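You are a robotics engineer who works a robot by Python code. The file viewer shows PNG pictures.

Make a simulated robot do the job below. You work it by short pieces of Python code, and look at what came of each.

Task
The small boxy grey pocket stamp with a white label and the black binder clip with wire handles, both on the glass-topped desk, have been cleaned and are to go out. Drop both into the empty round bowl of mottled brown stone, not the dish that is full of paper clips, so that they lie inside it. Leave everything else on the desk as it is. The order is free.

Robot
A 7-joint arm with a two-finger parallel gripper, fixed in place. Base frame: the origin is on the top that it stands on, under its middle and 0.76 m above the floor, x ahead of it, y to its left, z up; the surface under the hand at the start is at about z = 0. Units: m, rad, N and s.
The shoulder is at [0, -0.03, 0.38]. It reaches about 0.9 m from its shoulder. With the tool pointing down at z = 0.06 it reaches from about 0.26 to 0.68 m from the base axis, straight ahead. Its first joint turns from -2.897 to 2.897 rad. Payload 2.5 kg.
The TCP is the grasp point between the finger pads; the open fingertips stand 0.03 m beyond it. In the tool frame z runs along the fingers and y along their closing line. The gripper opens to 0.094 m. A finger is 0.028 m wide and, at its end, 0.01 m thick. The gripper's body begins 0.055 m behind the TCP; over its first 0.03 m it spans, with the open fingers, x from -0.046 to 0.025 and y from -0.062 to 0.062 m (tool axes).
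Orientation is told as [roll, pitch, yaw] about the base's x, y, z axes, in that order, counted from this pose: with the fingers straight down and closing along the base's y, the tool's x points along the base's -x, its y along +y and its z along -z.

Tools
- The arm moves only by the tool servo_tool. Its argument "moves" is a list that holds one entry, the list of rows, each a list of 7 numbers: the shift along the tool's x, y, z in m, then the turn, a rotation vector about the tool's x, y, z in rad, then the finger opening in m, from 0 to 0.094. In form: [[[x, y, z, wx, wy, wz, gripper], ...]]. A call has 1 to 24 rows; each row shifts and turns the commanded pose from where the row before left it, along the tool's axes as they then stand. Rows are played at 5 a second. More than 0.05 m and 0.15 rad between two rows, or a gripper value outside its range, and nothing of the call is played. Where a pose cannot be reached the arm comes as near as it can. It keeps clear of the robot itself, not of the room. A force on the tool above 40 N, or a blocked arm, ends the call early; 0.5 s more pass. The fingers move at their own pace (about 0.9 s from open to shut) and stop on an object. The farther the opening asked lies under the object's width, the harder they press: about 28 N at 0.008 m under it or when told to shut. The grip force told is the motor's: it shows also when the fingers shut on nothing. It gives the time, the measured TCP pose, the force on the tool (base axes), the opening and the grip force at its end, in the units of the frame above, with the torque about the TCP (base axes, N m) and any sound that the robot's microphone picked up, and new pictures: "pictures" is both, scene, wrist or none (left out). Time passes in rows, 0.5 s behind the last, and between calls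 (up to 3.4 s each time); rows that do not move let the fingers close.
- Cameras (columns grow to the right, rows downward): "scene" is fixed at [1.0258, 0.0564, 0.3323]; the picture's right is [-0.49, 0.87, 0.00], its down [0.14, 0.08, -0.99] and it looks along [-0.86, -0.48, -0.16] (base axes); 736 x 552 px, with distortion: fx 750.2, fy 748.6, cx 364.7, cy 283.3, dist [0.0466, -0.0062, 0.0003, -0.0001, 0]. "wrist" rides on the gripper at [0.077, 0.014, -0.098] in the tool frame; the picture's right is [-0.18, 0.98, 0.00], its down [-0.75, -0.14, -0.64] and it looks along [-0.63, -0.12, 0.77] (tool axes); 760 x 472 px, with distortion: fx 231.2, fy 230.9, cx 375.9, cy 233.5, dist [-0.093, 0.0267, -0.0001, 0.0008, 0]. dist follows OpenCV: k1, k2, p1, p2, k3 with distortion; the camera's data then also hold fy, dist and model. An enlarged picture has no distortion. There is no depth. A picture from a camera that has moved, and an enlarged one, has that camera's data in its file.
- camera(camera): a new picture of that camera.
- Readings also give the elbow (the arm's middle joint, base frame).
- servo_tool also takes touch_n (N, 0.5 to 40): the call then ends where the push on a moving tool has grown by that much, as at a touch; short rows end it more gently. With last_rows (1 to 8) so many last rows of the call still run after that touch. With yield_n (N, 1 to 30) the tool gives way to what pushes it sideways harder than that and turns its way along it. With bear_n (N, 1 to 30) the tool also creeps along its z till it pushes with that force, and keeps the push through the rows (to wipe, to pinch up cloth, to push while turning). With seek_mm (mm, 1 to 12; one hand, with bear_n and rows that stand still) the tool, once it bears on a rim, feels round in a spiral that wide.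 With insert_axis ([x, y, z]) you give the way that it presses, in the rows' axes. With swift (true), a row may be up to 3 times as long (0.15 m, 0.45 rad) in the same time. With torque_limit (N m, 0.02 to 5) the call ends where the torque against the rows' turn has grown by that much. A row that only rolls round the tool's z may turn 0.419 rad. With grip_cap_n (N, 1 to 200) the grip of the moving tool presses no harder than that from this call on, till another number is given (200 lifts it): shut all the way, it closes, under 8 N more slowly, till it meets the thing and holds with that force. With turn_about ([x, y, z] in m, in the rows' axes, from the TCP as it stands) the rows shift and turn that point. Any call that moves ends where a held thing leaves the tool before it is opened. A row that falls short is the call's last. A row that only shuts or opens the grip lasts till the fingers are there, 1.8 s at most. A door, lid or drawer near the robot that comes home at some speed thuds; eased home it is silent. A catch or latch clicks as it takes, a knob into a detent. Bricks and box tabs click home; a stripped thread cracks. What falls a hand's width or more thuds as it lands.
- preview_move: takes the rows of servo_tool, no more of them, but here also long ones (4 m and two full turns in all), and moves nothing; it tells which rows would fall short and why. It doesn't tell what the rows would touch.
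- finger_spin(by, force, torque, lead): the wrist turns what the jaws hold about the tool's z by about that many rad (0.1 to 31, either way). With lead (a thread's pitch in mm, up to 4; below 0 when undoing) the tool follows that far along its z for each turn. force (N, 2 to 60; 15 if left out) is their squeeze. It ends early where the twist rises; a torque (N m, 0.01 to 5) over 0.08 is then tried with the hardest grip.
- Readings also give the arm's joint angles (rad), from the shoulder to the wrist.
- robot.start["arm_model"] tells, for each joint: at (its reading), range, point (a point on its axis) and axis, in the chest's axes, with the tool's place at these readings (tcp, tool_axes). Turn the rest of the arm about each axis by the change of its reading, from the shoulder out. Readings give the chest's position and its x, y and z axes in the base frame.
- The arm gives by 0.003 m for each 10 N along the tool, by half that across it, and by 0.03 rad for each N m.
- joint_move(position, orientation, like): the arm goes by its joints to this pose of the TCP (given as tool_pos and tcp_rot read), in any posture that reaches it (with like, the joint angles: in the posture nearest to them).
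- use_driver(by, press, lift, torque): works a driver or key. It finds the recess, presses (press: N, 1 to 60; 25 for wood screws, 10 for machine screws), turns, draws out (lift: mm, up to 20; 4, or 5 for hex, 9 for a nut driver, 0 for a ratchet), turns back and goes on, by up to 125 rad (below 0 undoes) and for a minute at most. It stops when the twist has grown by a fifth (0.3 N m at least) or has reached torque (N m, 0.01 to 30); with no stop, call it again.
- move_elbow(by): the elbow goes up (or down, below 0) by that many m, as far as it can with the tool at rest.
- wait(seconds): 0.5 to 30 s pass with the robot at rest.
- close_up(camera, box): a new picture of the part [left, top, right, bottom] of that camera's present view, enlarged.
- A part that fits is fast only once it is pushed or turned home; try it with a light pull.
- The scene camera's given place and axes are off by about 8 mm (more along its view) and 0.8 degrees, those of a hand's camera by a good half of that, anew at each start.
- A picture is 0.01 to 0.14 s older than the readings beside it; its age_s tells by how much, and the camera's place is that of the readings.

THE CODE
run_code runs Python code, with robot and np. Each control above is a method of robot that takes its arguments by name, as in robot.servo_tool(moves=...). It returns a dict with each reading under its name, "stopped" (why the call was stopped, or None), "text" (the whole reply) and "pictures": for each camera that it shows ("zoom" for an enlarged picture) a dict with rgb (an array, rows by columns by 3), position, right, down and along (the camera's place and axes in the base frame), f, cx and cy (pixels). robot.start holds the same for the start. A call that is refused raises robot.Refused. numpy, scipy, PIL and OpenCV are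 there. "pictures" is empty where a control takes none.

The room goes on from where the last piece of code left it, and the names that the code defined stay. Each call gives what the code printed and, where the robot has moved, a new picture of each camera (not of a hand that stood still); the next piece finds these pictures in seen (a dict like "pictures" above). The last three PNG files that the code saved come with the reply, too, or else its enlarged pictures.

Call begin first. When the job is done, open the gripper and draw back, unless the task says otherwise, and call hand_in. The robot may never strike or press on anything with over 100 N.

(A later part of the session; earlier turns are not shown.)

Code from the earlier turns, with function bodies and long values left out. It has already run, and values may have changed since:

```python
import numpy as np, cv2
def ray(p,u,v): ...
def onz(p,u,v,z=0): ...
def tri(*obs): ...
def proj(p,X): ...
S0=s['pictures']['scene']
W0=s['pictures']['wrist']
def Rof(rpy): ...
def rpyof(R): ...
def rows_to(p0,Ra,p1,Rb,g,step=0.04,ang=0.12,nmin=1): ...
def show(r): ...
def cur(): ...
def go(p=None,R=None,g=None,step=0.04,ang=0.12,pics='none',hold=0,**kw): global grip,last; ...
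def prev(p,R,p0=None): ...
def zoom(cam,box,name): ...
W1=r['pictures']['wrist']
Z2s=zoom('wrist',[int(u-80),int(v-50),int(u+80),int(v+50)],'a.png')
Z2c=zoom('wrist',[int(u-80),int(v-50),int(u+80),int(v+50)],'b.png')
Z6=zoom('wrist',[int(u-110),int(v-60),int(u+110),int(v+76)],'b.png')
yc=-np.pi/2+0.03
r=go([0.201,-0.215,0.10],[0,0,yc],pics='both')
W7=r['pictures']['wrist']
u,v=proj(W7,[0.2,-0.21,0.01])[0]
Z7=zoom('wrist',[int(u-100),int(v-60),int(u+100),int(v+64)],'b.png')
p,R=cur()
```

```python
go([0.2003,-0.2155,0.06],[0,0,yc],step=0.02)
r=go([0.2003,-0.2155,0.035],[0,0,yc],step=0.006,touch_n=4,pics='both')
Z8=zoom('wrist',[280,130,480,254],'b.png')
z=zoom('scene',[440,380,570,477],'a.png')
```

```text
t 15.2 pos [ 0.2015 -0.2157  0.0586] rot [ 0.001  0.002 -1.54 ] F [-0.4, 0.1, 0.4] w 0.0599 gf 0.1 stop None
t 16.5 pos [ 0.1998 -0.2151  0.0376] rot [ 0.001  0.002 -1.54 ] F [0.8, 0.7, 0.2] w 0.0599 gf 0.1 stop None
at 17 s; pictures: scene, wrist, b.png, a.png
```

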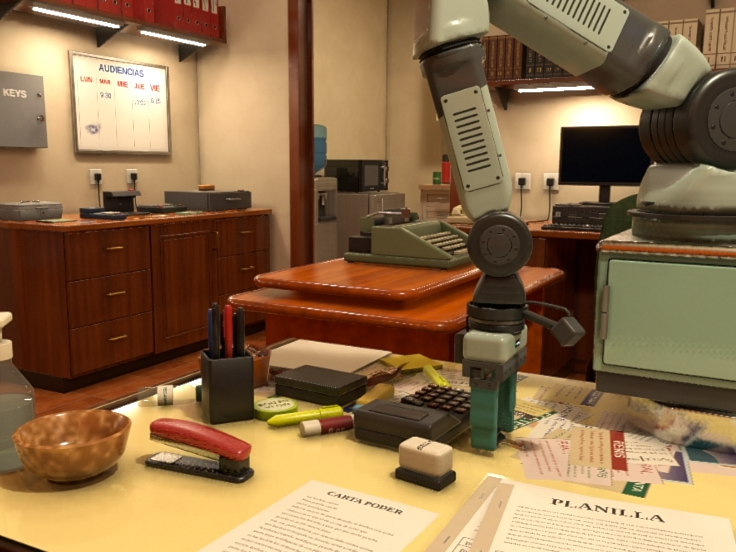

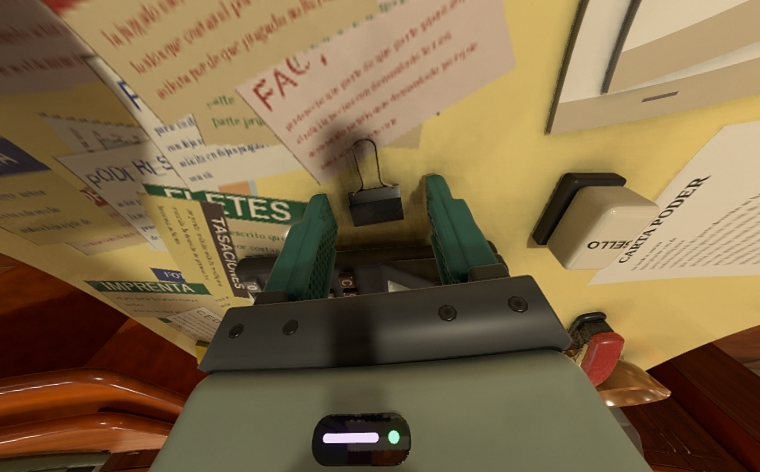

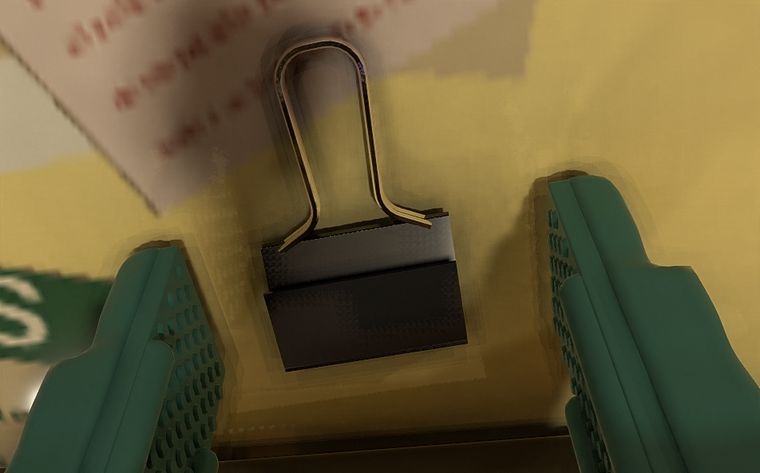

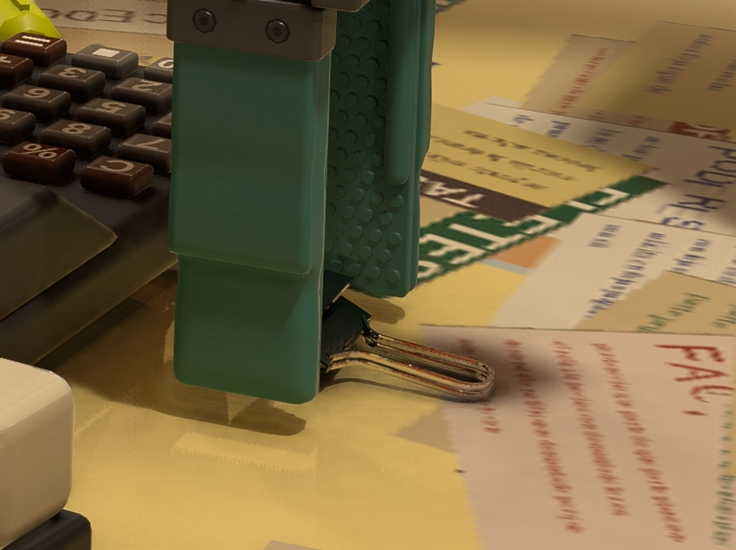

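```python
last=robot.servo_tool(moves=[[[0,0,0.002,0,0,0,0.06],[0,0,0.002,0,0,0,0.06]]],touch_n=3);show(last)
grip=0.0
last=robot.servo_tool(moves=[[[0,0,0,0,0,0,0.0]]*7],grip_cap_n=15);show(last)
p,R=cur()
r=go(p+[0,0,0.04],R,step=0.01,pics='both')
Z9=zoom('wrist',[280,130,480,254],'b.png')
z=zoom('scene',[430,340,570,445],'a.png')
```

```text
t 17.2 pos [ 0.1993 -0.2149  0.0316] rot [ 0.001  0.002 -1.54 ] F [0.1, 0.4, 0.0] w 0.0599 gf 0.0 stop None
t 20.2 pos [ 0.1993 -0.2148  0.0315] rot [ 0.001  0.004 -1.54 ] F [-0.1, 0.6, 0.0] w 0.0312 gf 12.4 stop None
t 21.6 pos [ 0.1995 -0.2144  0.0712] rot [ 0.001  0.004 -1.54 ] F [0.1, 0.1, -0.4] w 0.0312 gf 13.4 stop None
at 22 s; pictures: scene, wrist, b.png, a.png
```

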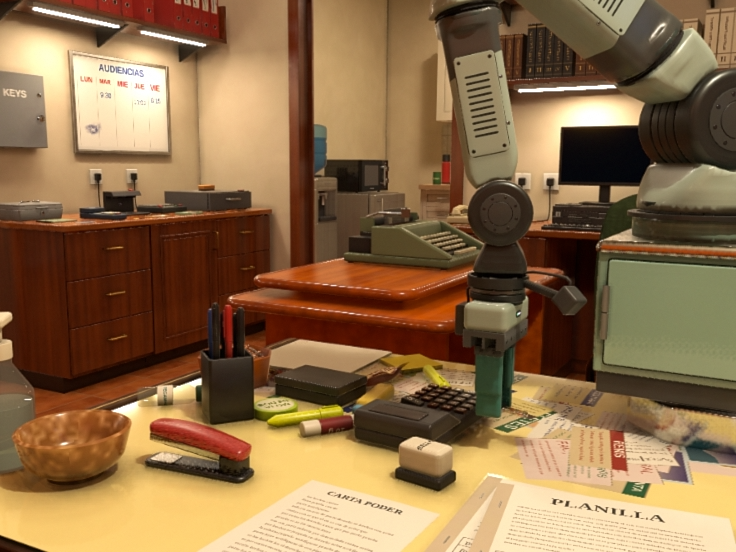

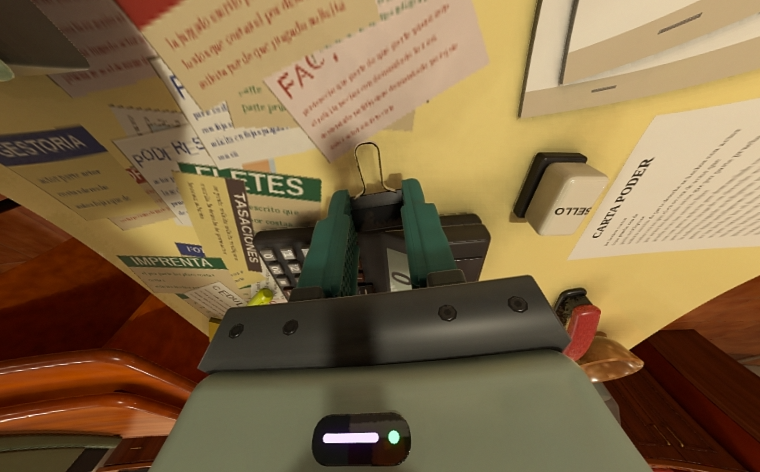

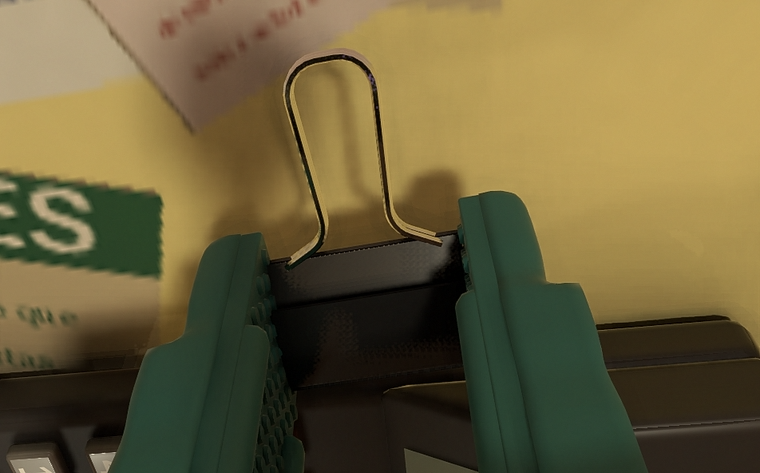

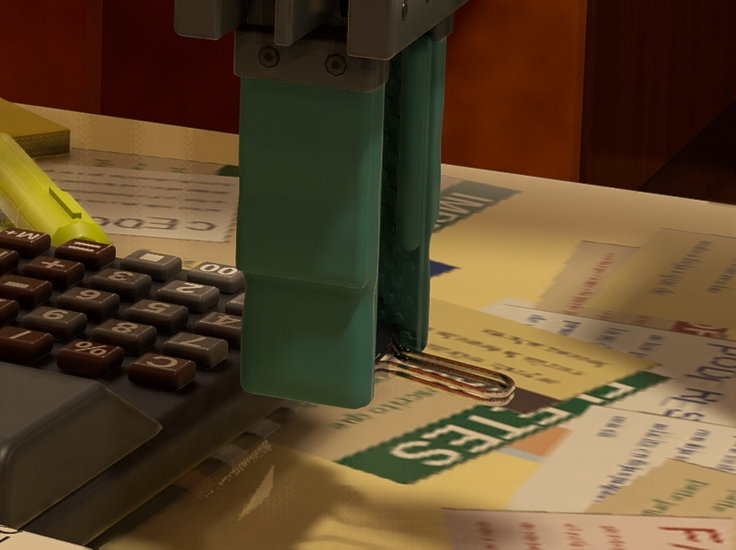

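```python
B=np.array([0.502,-0.575,0]);az=-0.84
U=np.array([np.cos(az),np.sin(az),0]);V=np.array([-np.sin(az),np.cos(az),0]);Zv=np.array([0,0,1.])
go([0.215,-0.225,0.11],[0,0,yc],step=0.02)
go([0.33,-0.29,0.19],[0,-0.15,-1.2],step=0.03,ang=0.08)
go([0.44,-0.46,0.19],[0,-0.42,az],step=0.03,ang=0.08)
prev(B+U*0.0+Zv*0.12,[0,-0.42,az])
prev(B+U*0.008+Zv*0.058,[0,-0.42,az])
```

```text
t 22.8 pos [ 0.2165 -0.2246  0.1113] rot [ 0.    -0.003 -1.542] F [1.1, 0.9, -0.2] w 0.0312 gf 12.8 stop None
t 24.4 pos [ 0.3298 -0.2883  0.1921] rot [-0.001 -0.157 -1.201] F [0.2, -0.5, -0.5] w 0.0312 gf 13.3 stop None
t 26.3 pos [ 0.4376 -0.461   0.1871] rot [ 0.003 -0.42  -0.838] F [0.5, 0.1, -0.8] w 0.0312 gf 12.6 stop None
every row is in reach
every row is in reach
at 26 s; pictures: scene, wrist
```

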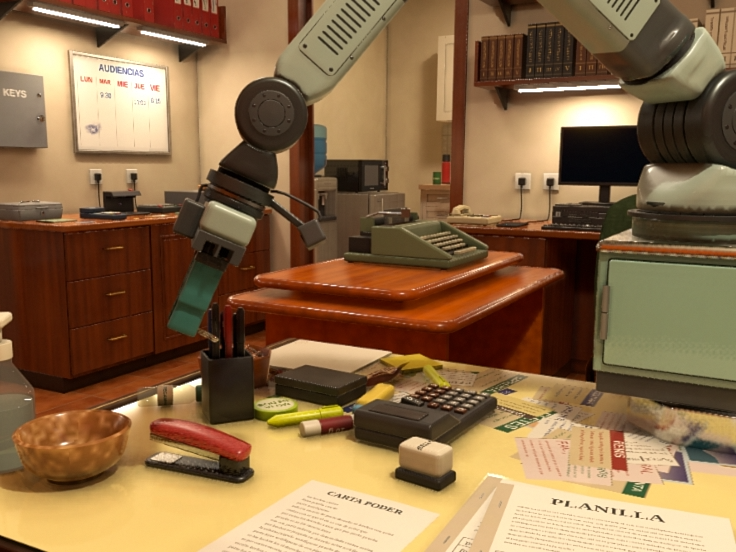

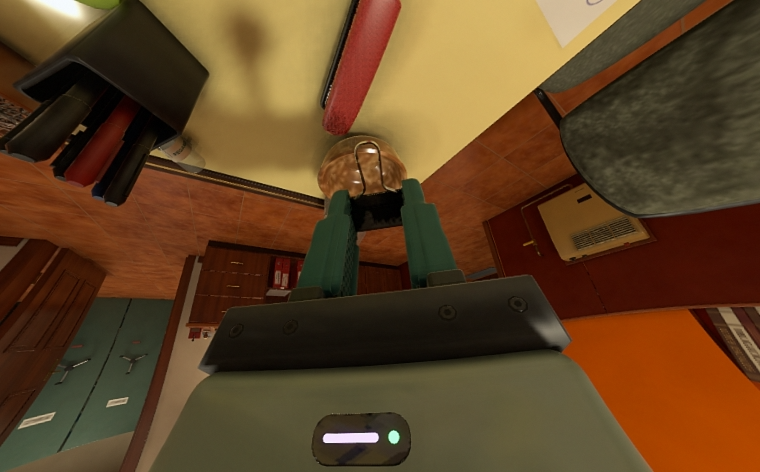

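```python
Rb=[0,-0.42,az]
go(B-U*0.015+Zv*0.13,Rb,step=0.02)
r=go(B+U*0.002+Zv*0.10,Rb,step=0.01,touch_n=4,pics='both')
print(r['joint angles'])
Z10=zoom('wrist',[260,110,500,260],'b.png')
z=zoom('scene',[0,300,260,495],'a.png')
```

```text
t 28.0 pos [ 0.4959 -0.564   0.1295] rot [ 0.002 -0.418 -0.84 ] F [-0.2, 0.2, 0.3] w 0.0312 gf 13.5 stop None
t 29.8 pos [ 0.5004 -0.5759  0.0988] rot [ 0.002 -0.418 -0.84 ] F [0.3, 0.4, 0.0] w 0.0312 gf 13.3 stop None
[0.778, 1.34, -0.134, 0.798, 0.197, 0.592, -0.084]
at 30 s; pictures: scene, wrist, b.png, a.png
```

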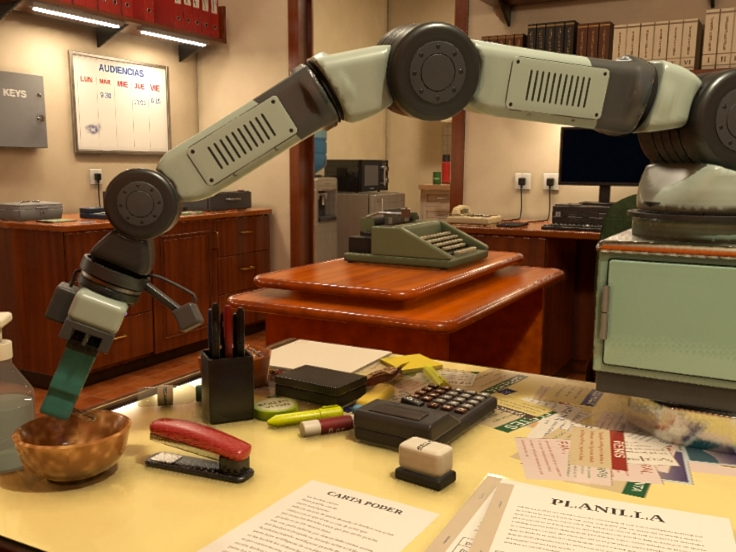

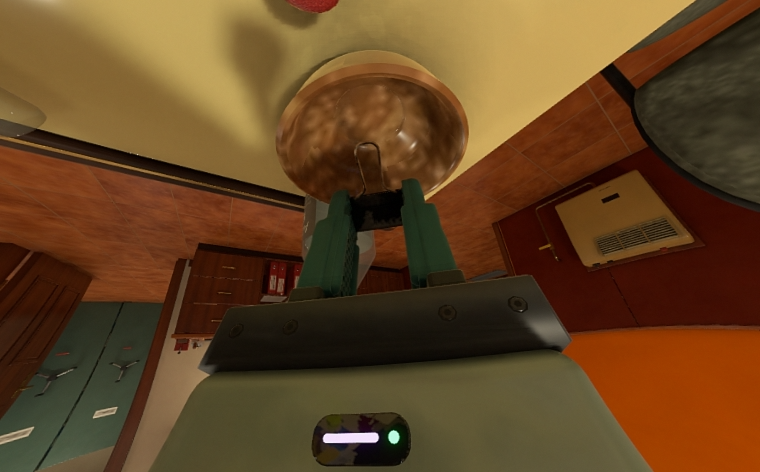

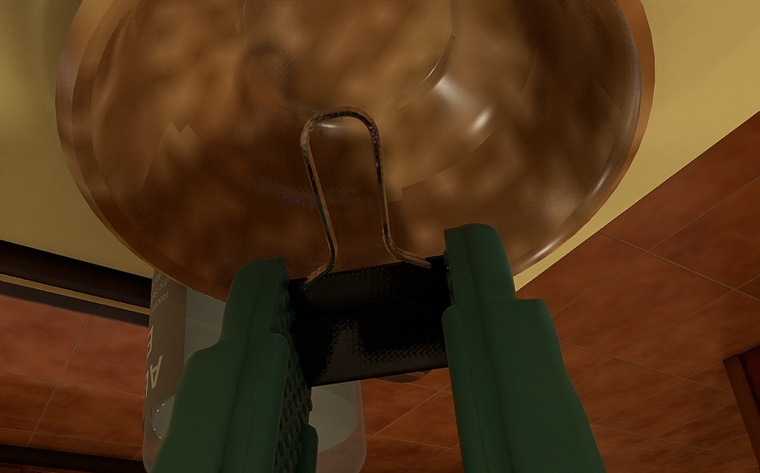

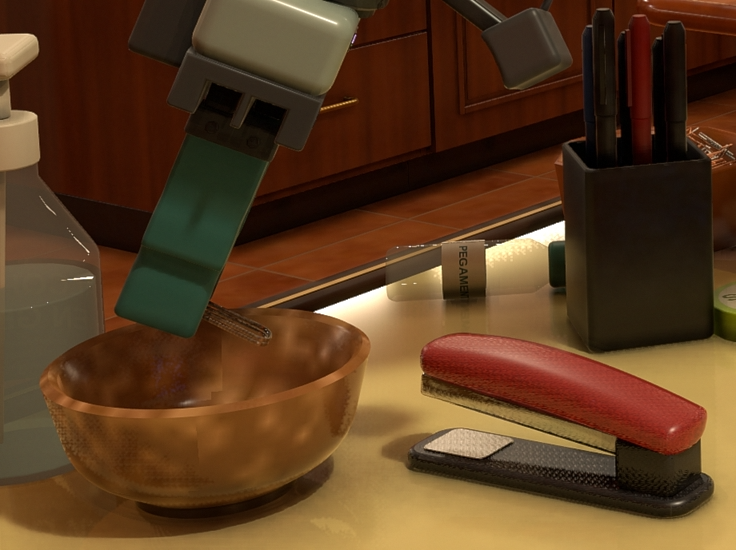

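```python
W10=r['pictures']['wrist']
rim=[(276,138),(468,131),(370,63),(310,196),(440,188),(310,85),(435,80)]
for zz in (0.047,0.05,0.053):
    P=np.array([onz(W10,*q,zz) for q in rim])[:,:2]
    A=np.c_[2*P,np.ones(len(P))];c=np.linalg.lstsq(A,(P**2).sum(1),rcond=None)[0]
    rr=np.sqrt(c[2]+c[0]**2+c[1]**2);print(zz,c[:2],rr,np.linalg.norm(P-c[:2],axis=1)-rr)
r=go(B+U*0.005+Zv*0.061,Rb,step=0.005,touch_n=2.5,pics='both')
Z11=zoom('wrist',[240,90,520,264],'b.png')
z=zoom('scene',[0,340,200,490],'a.png')
```

```text
0.047 [ 0.507  -0.5809] 0.06173011817643844 [ 0.0003 -0.0007  0.0006 -0.0006  0.0008  0.     -0.0005]
0.05 [ 0.5052 -0.5784] 0.06006323829768208 [ 0.0003 -0.0006  0.0005 -0.0006  0.0008  0.     -0.0005]
0.053 [ 0.5034 -0.5759] 0.058396358418936076 [ 0.0003 -0.0006  0.0005 -0.0006  0.0007  0.     -0.0004]
t 31.9 pos [ 0.5053 -0.5802  0.0612] rot [ 0.002 -0.418 -0.84 ] F [0.2, 0.3, -1.0] w 0.0312 gf 13.1 stop None
at 32 s; pictures: scene, wrist, b.png, a.png
```

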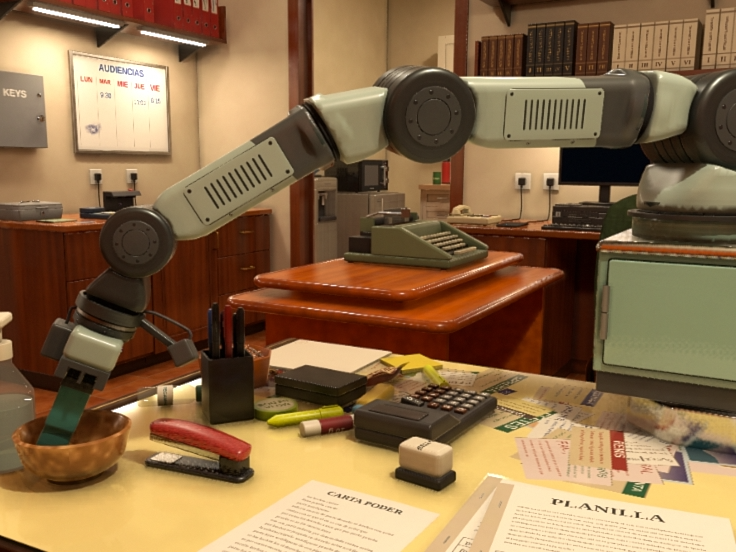

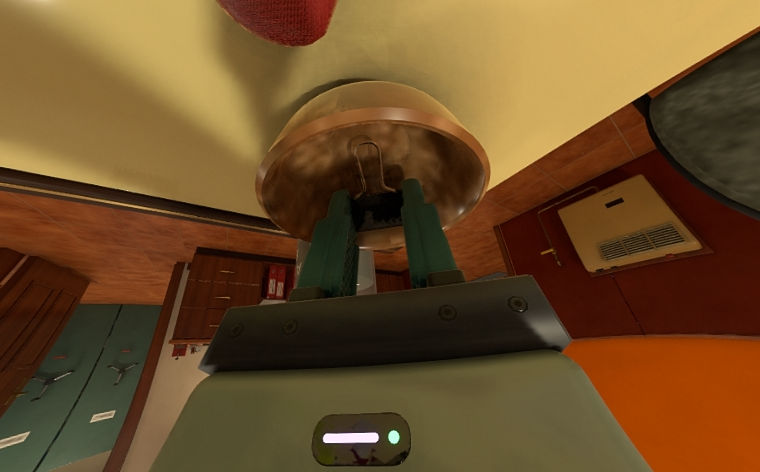

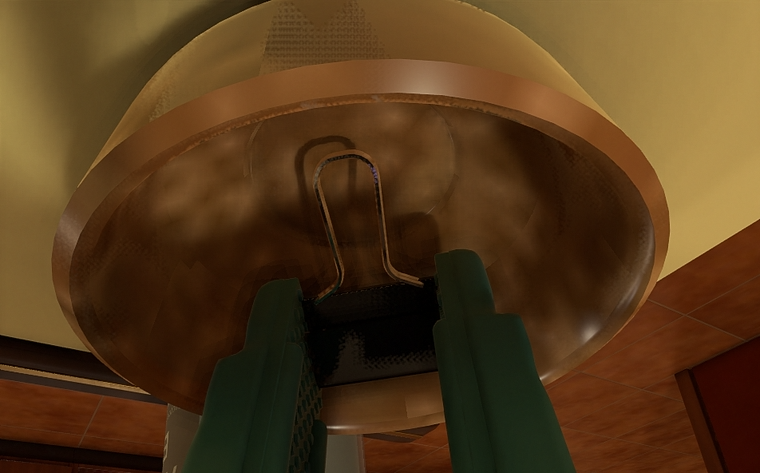

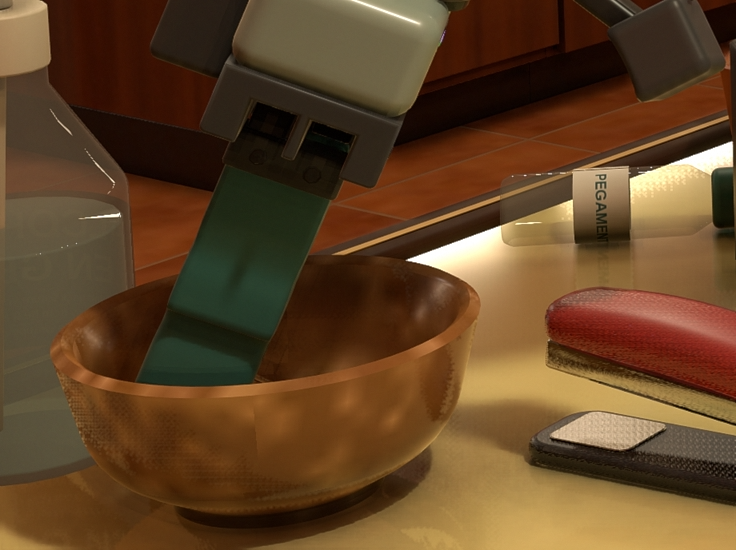

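```python
r=go(B+U*0.008+Zv*0.057,Rb,step=0.002,touch_n=2.5)
grip=0.040
last=robot.servo_tool(moves=[[[0,0,0,0,0,0,grip]]*4]);show(last);print(last['text'])
p,R=cur()
r=go(p+Zv*0.05-U*0.012,Rb,step=0.01,pics='both')
Z12=zoom('wrist',[250,40,500,196],'b.png')
```

```text
t 32.9 pos [ 0.508  -0.5801  0.0563] rot [-0.008 -0.417 -0.836] F [0.1, -0.7, -0.4] w 0.0312 gf 13.4 stop None
t 34.3 pos [ 0.508  -0.58    0.0563] rot [-0.008 -0.417 -0.836] F [-0.4, -0.1, -0.4] w 0.0403 gf 0.1 stop None
time: 34.3
tool_pos: [0.508, -0.58, 0.0563]
tcp_rot: [-0.008, -0.417, -0.836]
contact_force: [-0.4, -0.1, -0.4]
mean force: [-0.27, 0.31, 0.14]
wrist_torque: [0.01, -0.01, 0.02]
gripper_width: 0.0403
gripper_force: 0.1
joint angles: [0.778, 1.484, -0.15, 0.618, 0.19, 0.63, -0.052]
elbow: [0.2595, -0.2915, 0.3755]
joints allow a turn about the tool's z of: [3.316, -3.316]
chest position: [-0.0002, -0.0009, 0.3802]
chest axes: [[1.0, 0.0, 0.0], [0.0, 1.0, 0.0], [0.0, 0.0, 1.0]]
t 35.9 pos [ 0.4994 -0.5715  0.1077] rot [ 0.002 -0.419 -0.84 ] F [0.4, -0.5, -0.8] w 0.0403 gf 0.0 stop None
at 36 s; pictures: scene, wrist, b.png
```

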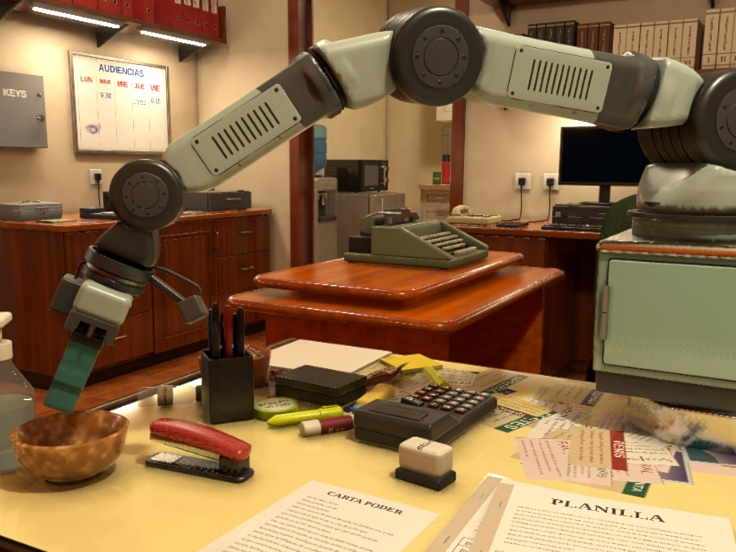

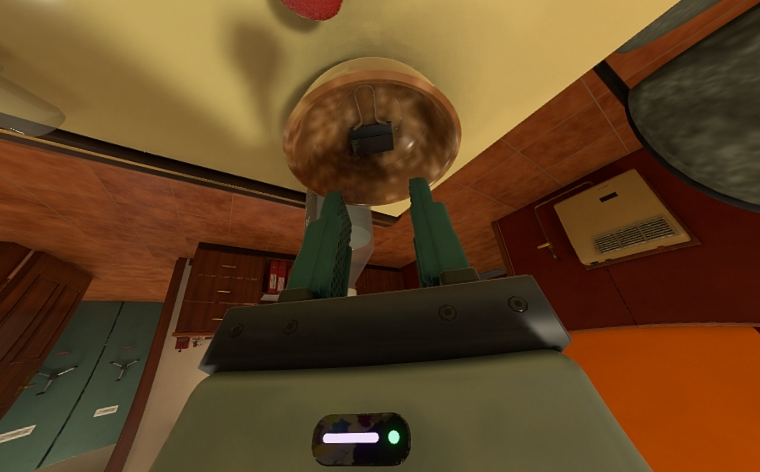

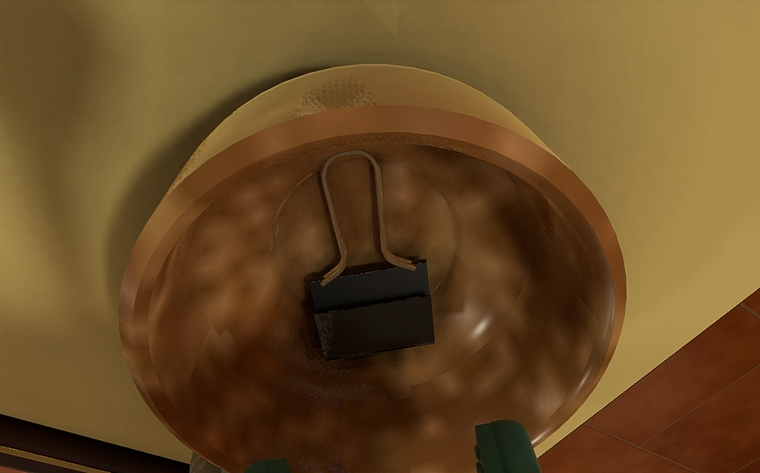

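```python
r=go([0.475,-0.535,0.19],[0,-0.25,az],step=0.02,pics='both')
W13=r['pictures']['wrist']
u,v=proj(W13,B+Zv*0.03)[0];print(u,v)
Z13=zoom('wrist',[int(u-90),int(v-50),int(u+90),int(v+62)],'b.png')
Zb2=zoom('scene',[0,390,160,510],'a.png')
```

```text
t 37.4 pos [ 0.4758 -0.5335  0.1889] rot [ 0.002 -0.26  -0.846] F [-0.8, -0.2, 0.1] w 0.0403 gf 0.1 stop None
370.6650044535316 139.5509175599904
at 37 s; pictures: scene, wrist, b.png, a.png
```

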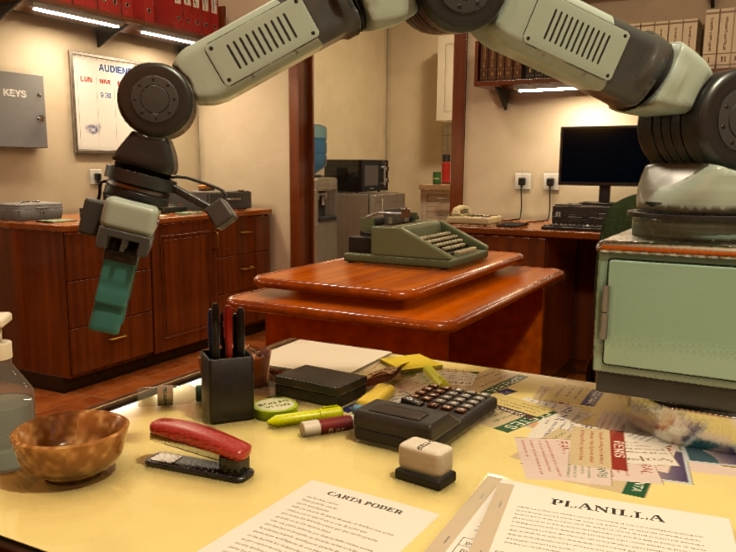

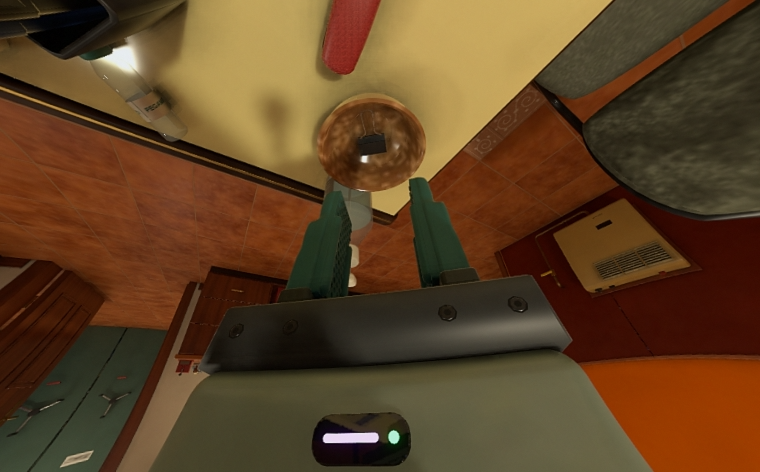

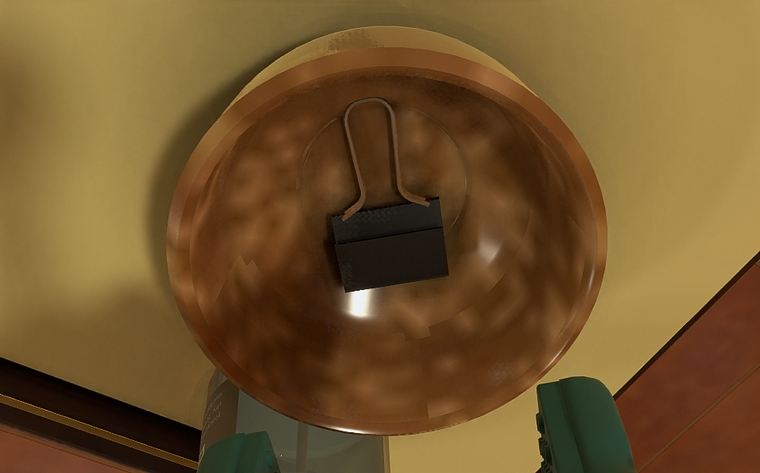

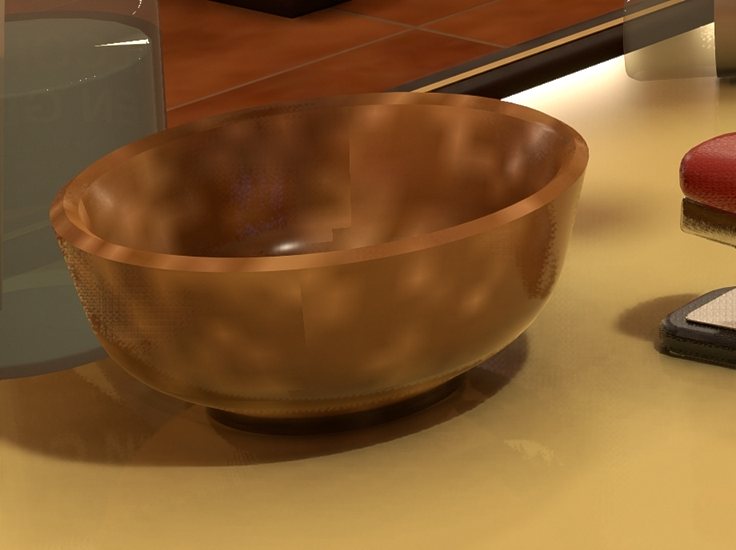

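```python
def fit(Zp,pts,zz):
    P=np.array([onz(Zp,*q,zz) for q in pts])[:,:2]
    A=np.c_[2*P,np.ones(len(P))];c=np.linalg.lstsq(A,(P**2).sum(1),rcond=None)[0]
    rr=np.sqrt(c[2]+c[0]**2+c[1]**2);print(zz,c[:2],rr,np.linalg.norm(P-c[:2],axis=1)-rr)
for zz in (0.05,0.053):
    fit(Z13,[(166,255),(607,235),(388,47),(375,435)],zz)
    fit(Z12,[(119,315),(626,290),(385,105)],zz)
B2=np.array([0.5045,-0.577,0])
for n,a,b in [('back l',(327,360),(345,292)),('back r',(436,343),(449,275)),('lip l',(310,281),(331,215)),('lip r',(427,260),(439,197)),('handle',(350,152),(370,99))]:
    X,e=tri((Z12,*a),(Z13,*b));print(n,(X-B2)@U,(X-B2)@V,X[2],e)
ys=-0.125
Us=np.array([np.cos(ys),np.sin(ys),0])
SC=np.array([0.334,-0.2413,0])
lean=0.52
tz=Us*np.sin(lean)-Zv*np.cos(lean)
Pg=SC+Us*0.004+Zv*0.026-0.03*tz
print(Pg)
go([0.42,-0.40,0.20],[0,-0.4,-0.6],g=0.075)
prev(Pg+Zv*0.06,[0,-lean,ys]);prev(Pg,[0,-lean,ys])
```

```text
0.05 [ 0.5041 -0.5778] 0.058264092398083 [ 0.0001  0.0001 -0.0002 -0.0001]
0.05 [ 0.5052 -0.5771] 0.05929431551384088 [-0.  0. -0.]
0.053 [ 0.5029 -0.5761] 0.05744577649361855 [ 0.0001  0.0001 -0.0002 -0.0001]
0.053 [ 0.5034 -0.5746] 0.057758193350271145 [-0.  0. -0.]
back l 0.02300839120164913 -0.01742209537933716 0.020384813249441667 [0.0007, 0.0007]
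back r 0.020814795339766098 0.015432222492938037 0.024426833893960165 [0.0009, 0.0009]
lip l 0.003723517055936696 -0.016979954200059738 0.009178084512973987 [0.0006, 0.0006]
lip r 0.002416143360963426 0.016082249304597392 0.012612174776135613 [0.0009, 0.0009]
handle -0.02331337026049034 0.0011147117288060652 0.0010365758012817416 [0.0006, 0.0006]
[ 0.3232 -0.2399  0.052 ]
t 38.8 pos [ 0.4176 -0.3998  0.2001] rot [-0.005 -0.396 -0.599] F [-0.3, -0.5, 0.1] w 0.0751 gf 0.0 stop None
every row is in reach
every row is in reach
at 39 s; pictures: scene, wrist
```

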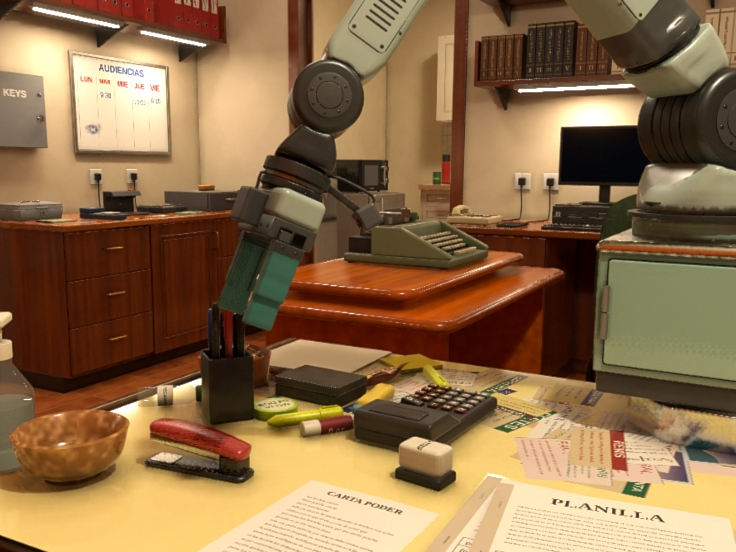

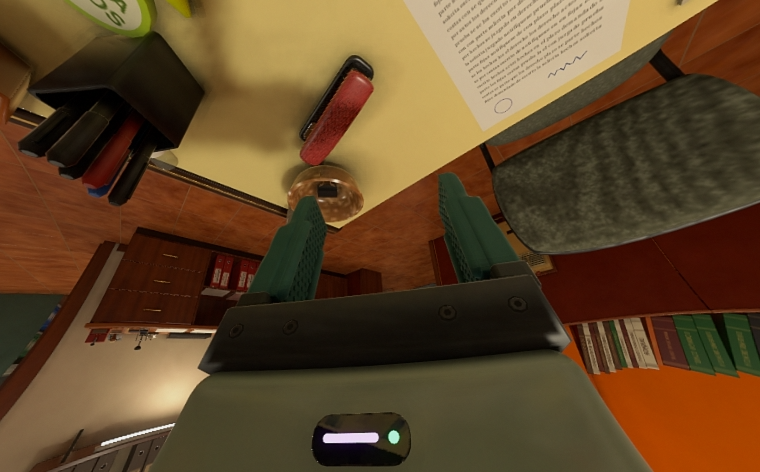

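```python
Rs=[0,-lean,ys]
go(Pg+Zv*0.09,Rs)
r=go(Pg+Zv*0.04,Rs,step=0.015,pics='both')
print(r['joint angles'])
W14=r['pictures']['wrist']
Z14=zoom('wrist',[270,90,500,233],'b.png')
z=zoom('scene',[340,360,520,495],'a.png')
```

```text
t 40.3 pos [ 0.3256 -0.2404  0.1447] rot [ 0.001 -0.527 -0.121] F [-0.4, 0.7, 0.7] w 0.0751 gf 0.0 stop None
t 41.5 pos [ 0.3216 -0.2404  0.0909] rot [-0.002 -0.517 -0.128] F [0.1, -0.8, 0.0] w 0.0751 gf 0.0 stop None
[1.068, 0.89, 0.365, 2.416, -0.131, -0.522, -0.635]
at 42 s; pictures: scene, wrist, b.png, a.png
```

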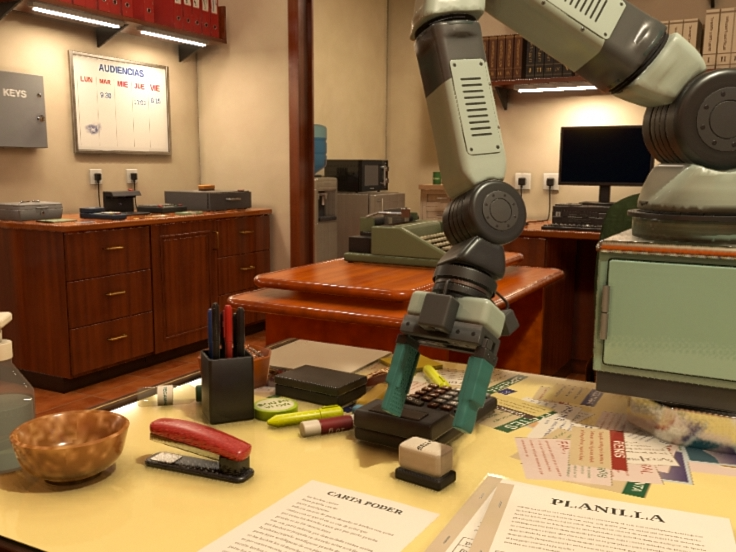

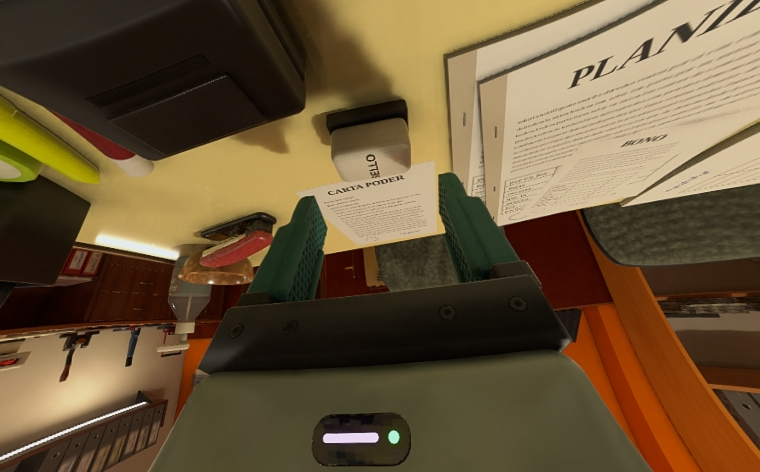

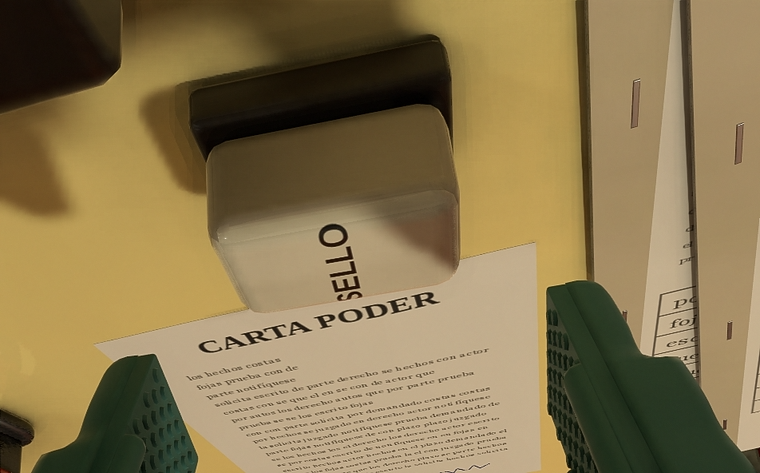

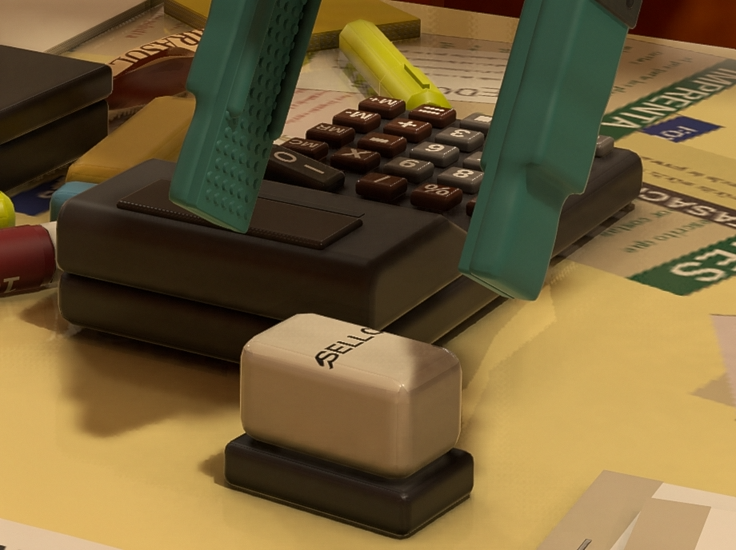

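```python
print('O',tri((Z14,333,235),(Z6,390,206),(Z2s,413,208)))
print([onz(Z14,*q,0.038) for q in [(212,237),(458,192)]])
r=go(Pg,Rs,step=0.006,touch_n=3,pics='both')
Z15=zoom('wrist',[270,120,500,263],'b.png')
z=zoom('scene',[340,360,520,495],'a.png')
```

```text
O (array([ 0.3259, -0.2403,  0.0394]), [0.0006, 0.0005, 0.0003])
[array([ 0.3182, -0.2641,  0.038 ]), array([ 0.3248, -0.2148,  0.038 ])]
t 43.5 pos [ 0.321  -0.2413  0.0522] rot [ 0.005 -0.511 -0.123] F [-0.1, 1.2, -0.1] w 0.0751 gf 0.0 stop None
at 44 s; pictures: scene, wrist, b.png, a.png
```

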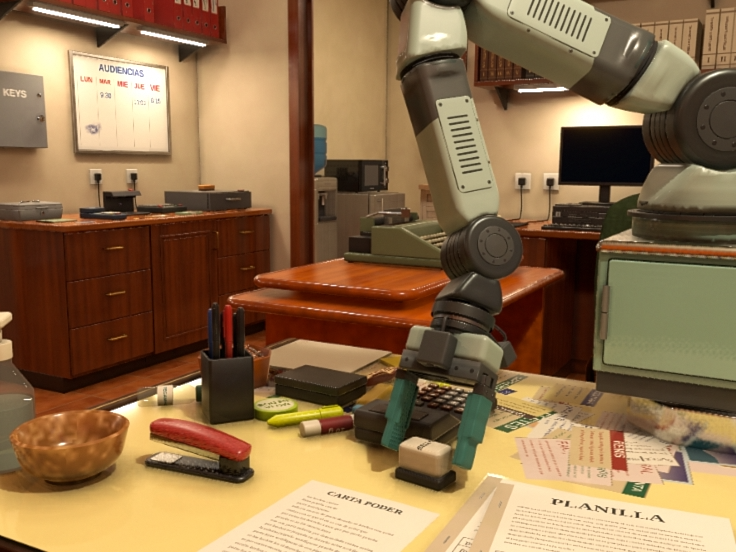

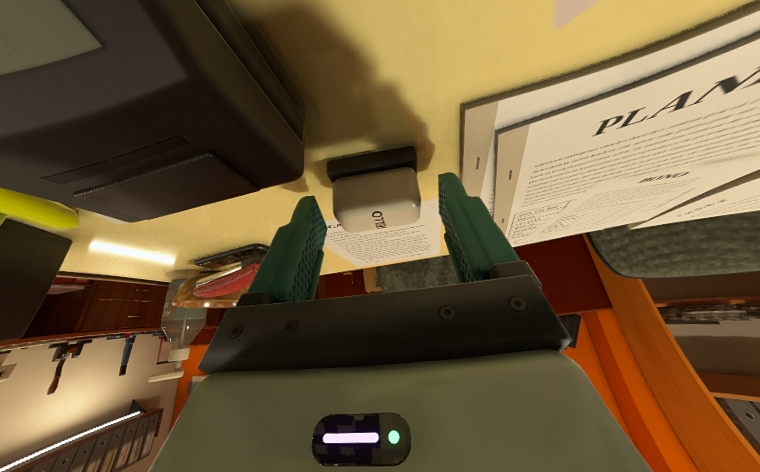

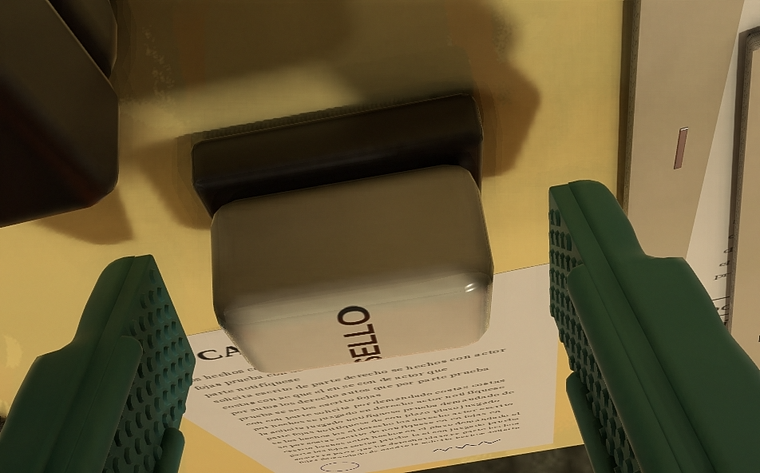

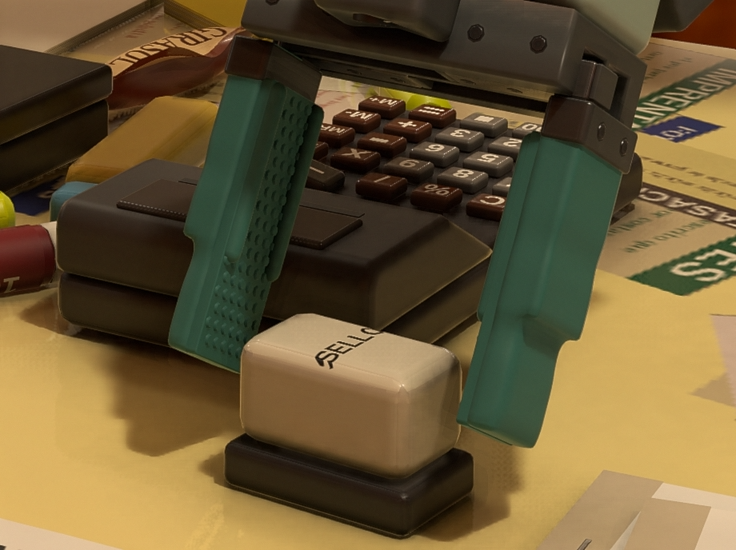

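```python
last=robot.servo_tool(moves=[[[0,0,0.002,0,0,0,grip]]]);show(last)
grip=0.0
last=robot.servo_tool(moves=[[[0,0,0,0,0,0,0.0]]*6],grip_cap_n=18);show(last)
pG,RG=cur()
r=go(pG+[0,0,0.04],RG,step=0.01,pics='both')
Z16=zoom('wrist',[270,120,500,263],'b.png')
z=zoom('scene',[340,340,520,475],'a.png')
```

```text
t 43.9 pos [ 0.3235 -0.2408  0.0514] rot [ 0.008 -0.512 -0.124] F [0.0, -1.5, -0.5] w 0.0751 gf 0.1 stop None
t 46.3 pos [ 0.3232 -0.2412  0.0513] rot [ 0.013 -0.517 -0.127] F [0.5, 0.5, 0.5] w 0.0515 gf 16.1 stop None
t 47.6 pos [ 0.3238 -0.24    0.0897] rot [ 0.011 -0.517 -0.125] F [-1.0, 0.9, -1.1] w 0.0515 gf 15.9 stop None
at 48 s; pictures: scene, wrist, b.png, a.png
```

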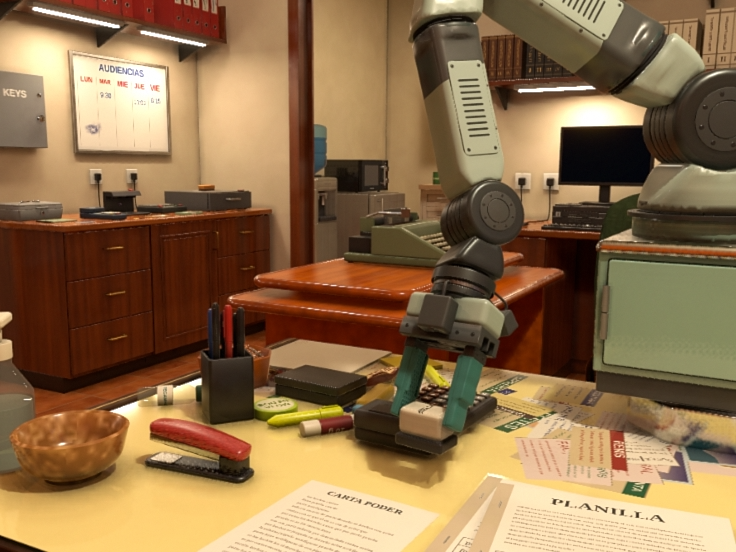

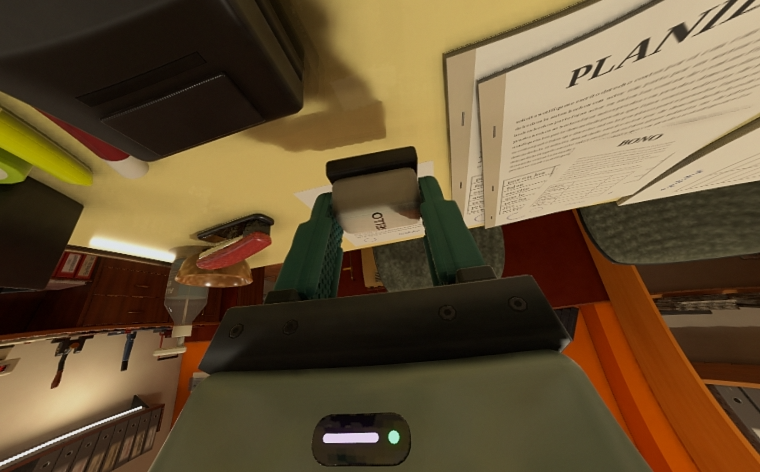

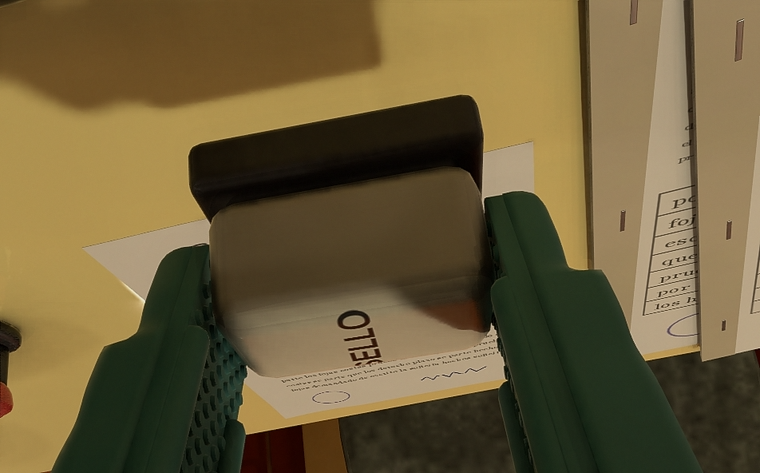

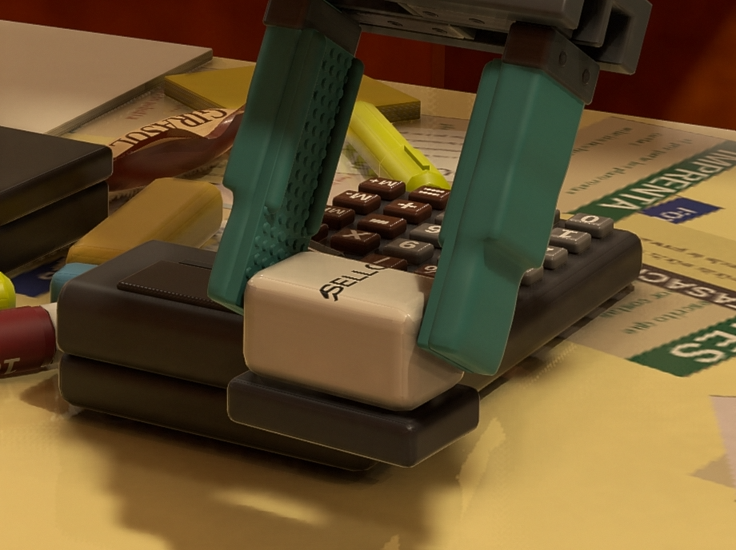

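```python
off=RG.T@(np.array([0.3355,-0.2417,0])-pG);print(off)
Rd=Rof([0,-0.39,az])
def tcp_for(u,z,v=0): return B2+U*u+V*v+Zv*z-Rd@off
print(tcp_for(-0.013,0.022))
go([0.34,-0.26,0.17],RG,step=0.025)
go([0.44,-0.46,0.19],Rd,step=0.03,ang=0.08)
prev(tcp_for(-0.013,0.02),Rd)
go(tcp_for(-0.02,0.10),Rd,step=0.02)
r=go(tcp_for(-0.013,0.065),Rd,step=0.01,touch_n=3,pics='both')
W17=r['pictures']['wrist']
Z17=zoom('wrist',[240,50,520,224],'b.png')
z=zoom('scene',[0,320,220,485],'a.png')
```

```text
[0.0147 0.0004 0.0507]
[ 0.4917 -0.5634  0.0744]
t 48.7 pos [ 0.341  -0.2606  0.1701] rot [ 0.013 -0.514 -0.127] F [-1.3, -0.9, -1.1] w 0.0515 gf 16.2 stop None
t 51.3 pos [ 0.4383 -0.4593  0.1914] rot [-0.005 -0.395 -0.843] F [-0.4, 0.3, -0.3] w 0.0515 gf 16.1 stop None
every row is in reach
t 52.9 pos [ 0.4869 -0.5581  0.1511] rot [-0.003 -0.391 -0.835] F [0.0, 0.1, -0.2] w 0.0515 gf 15.9 stop None
t 54.8 pos [ 0.4929 -0.5639  0.1181] rot [ 0.005 -0.394 -0.837] F [0.1, 0.7, -0.4] w 0.0515 gf 15.9 stop None
at 55 s; pictures: scene, wrist, b.png, a.png
```

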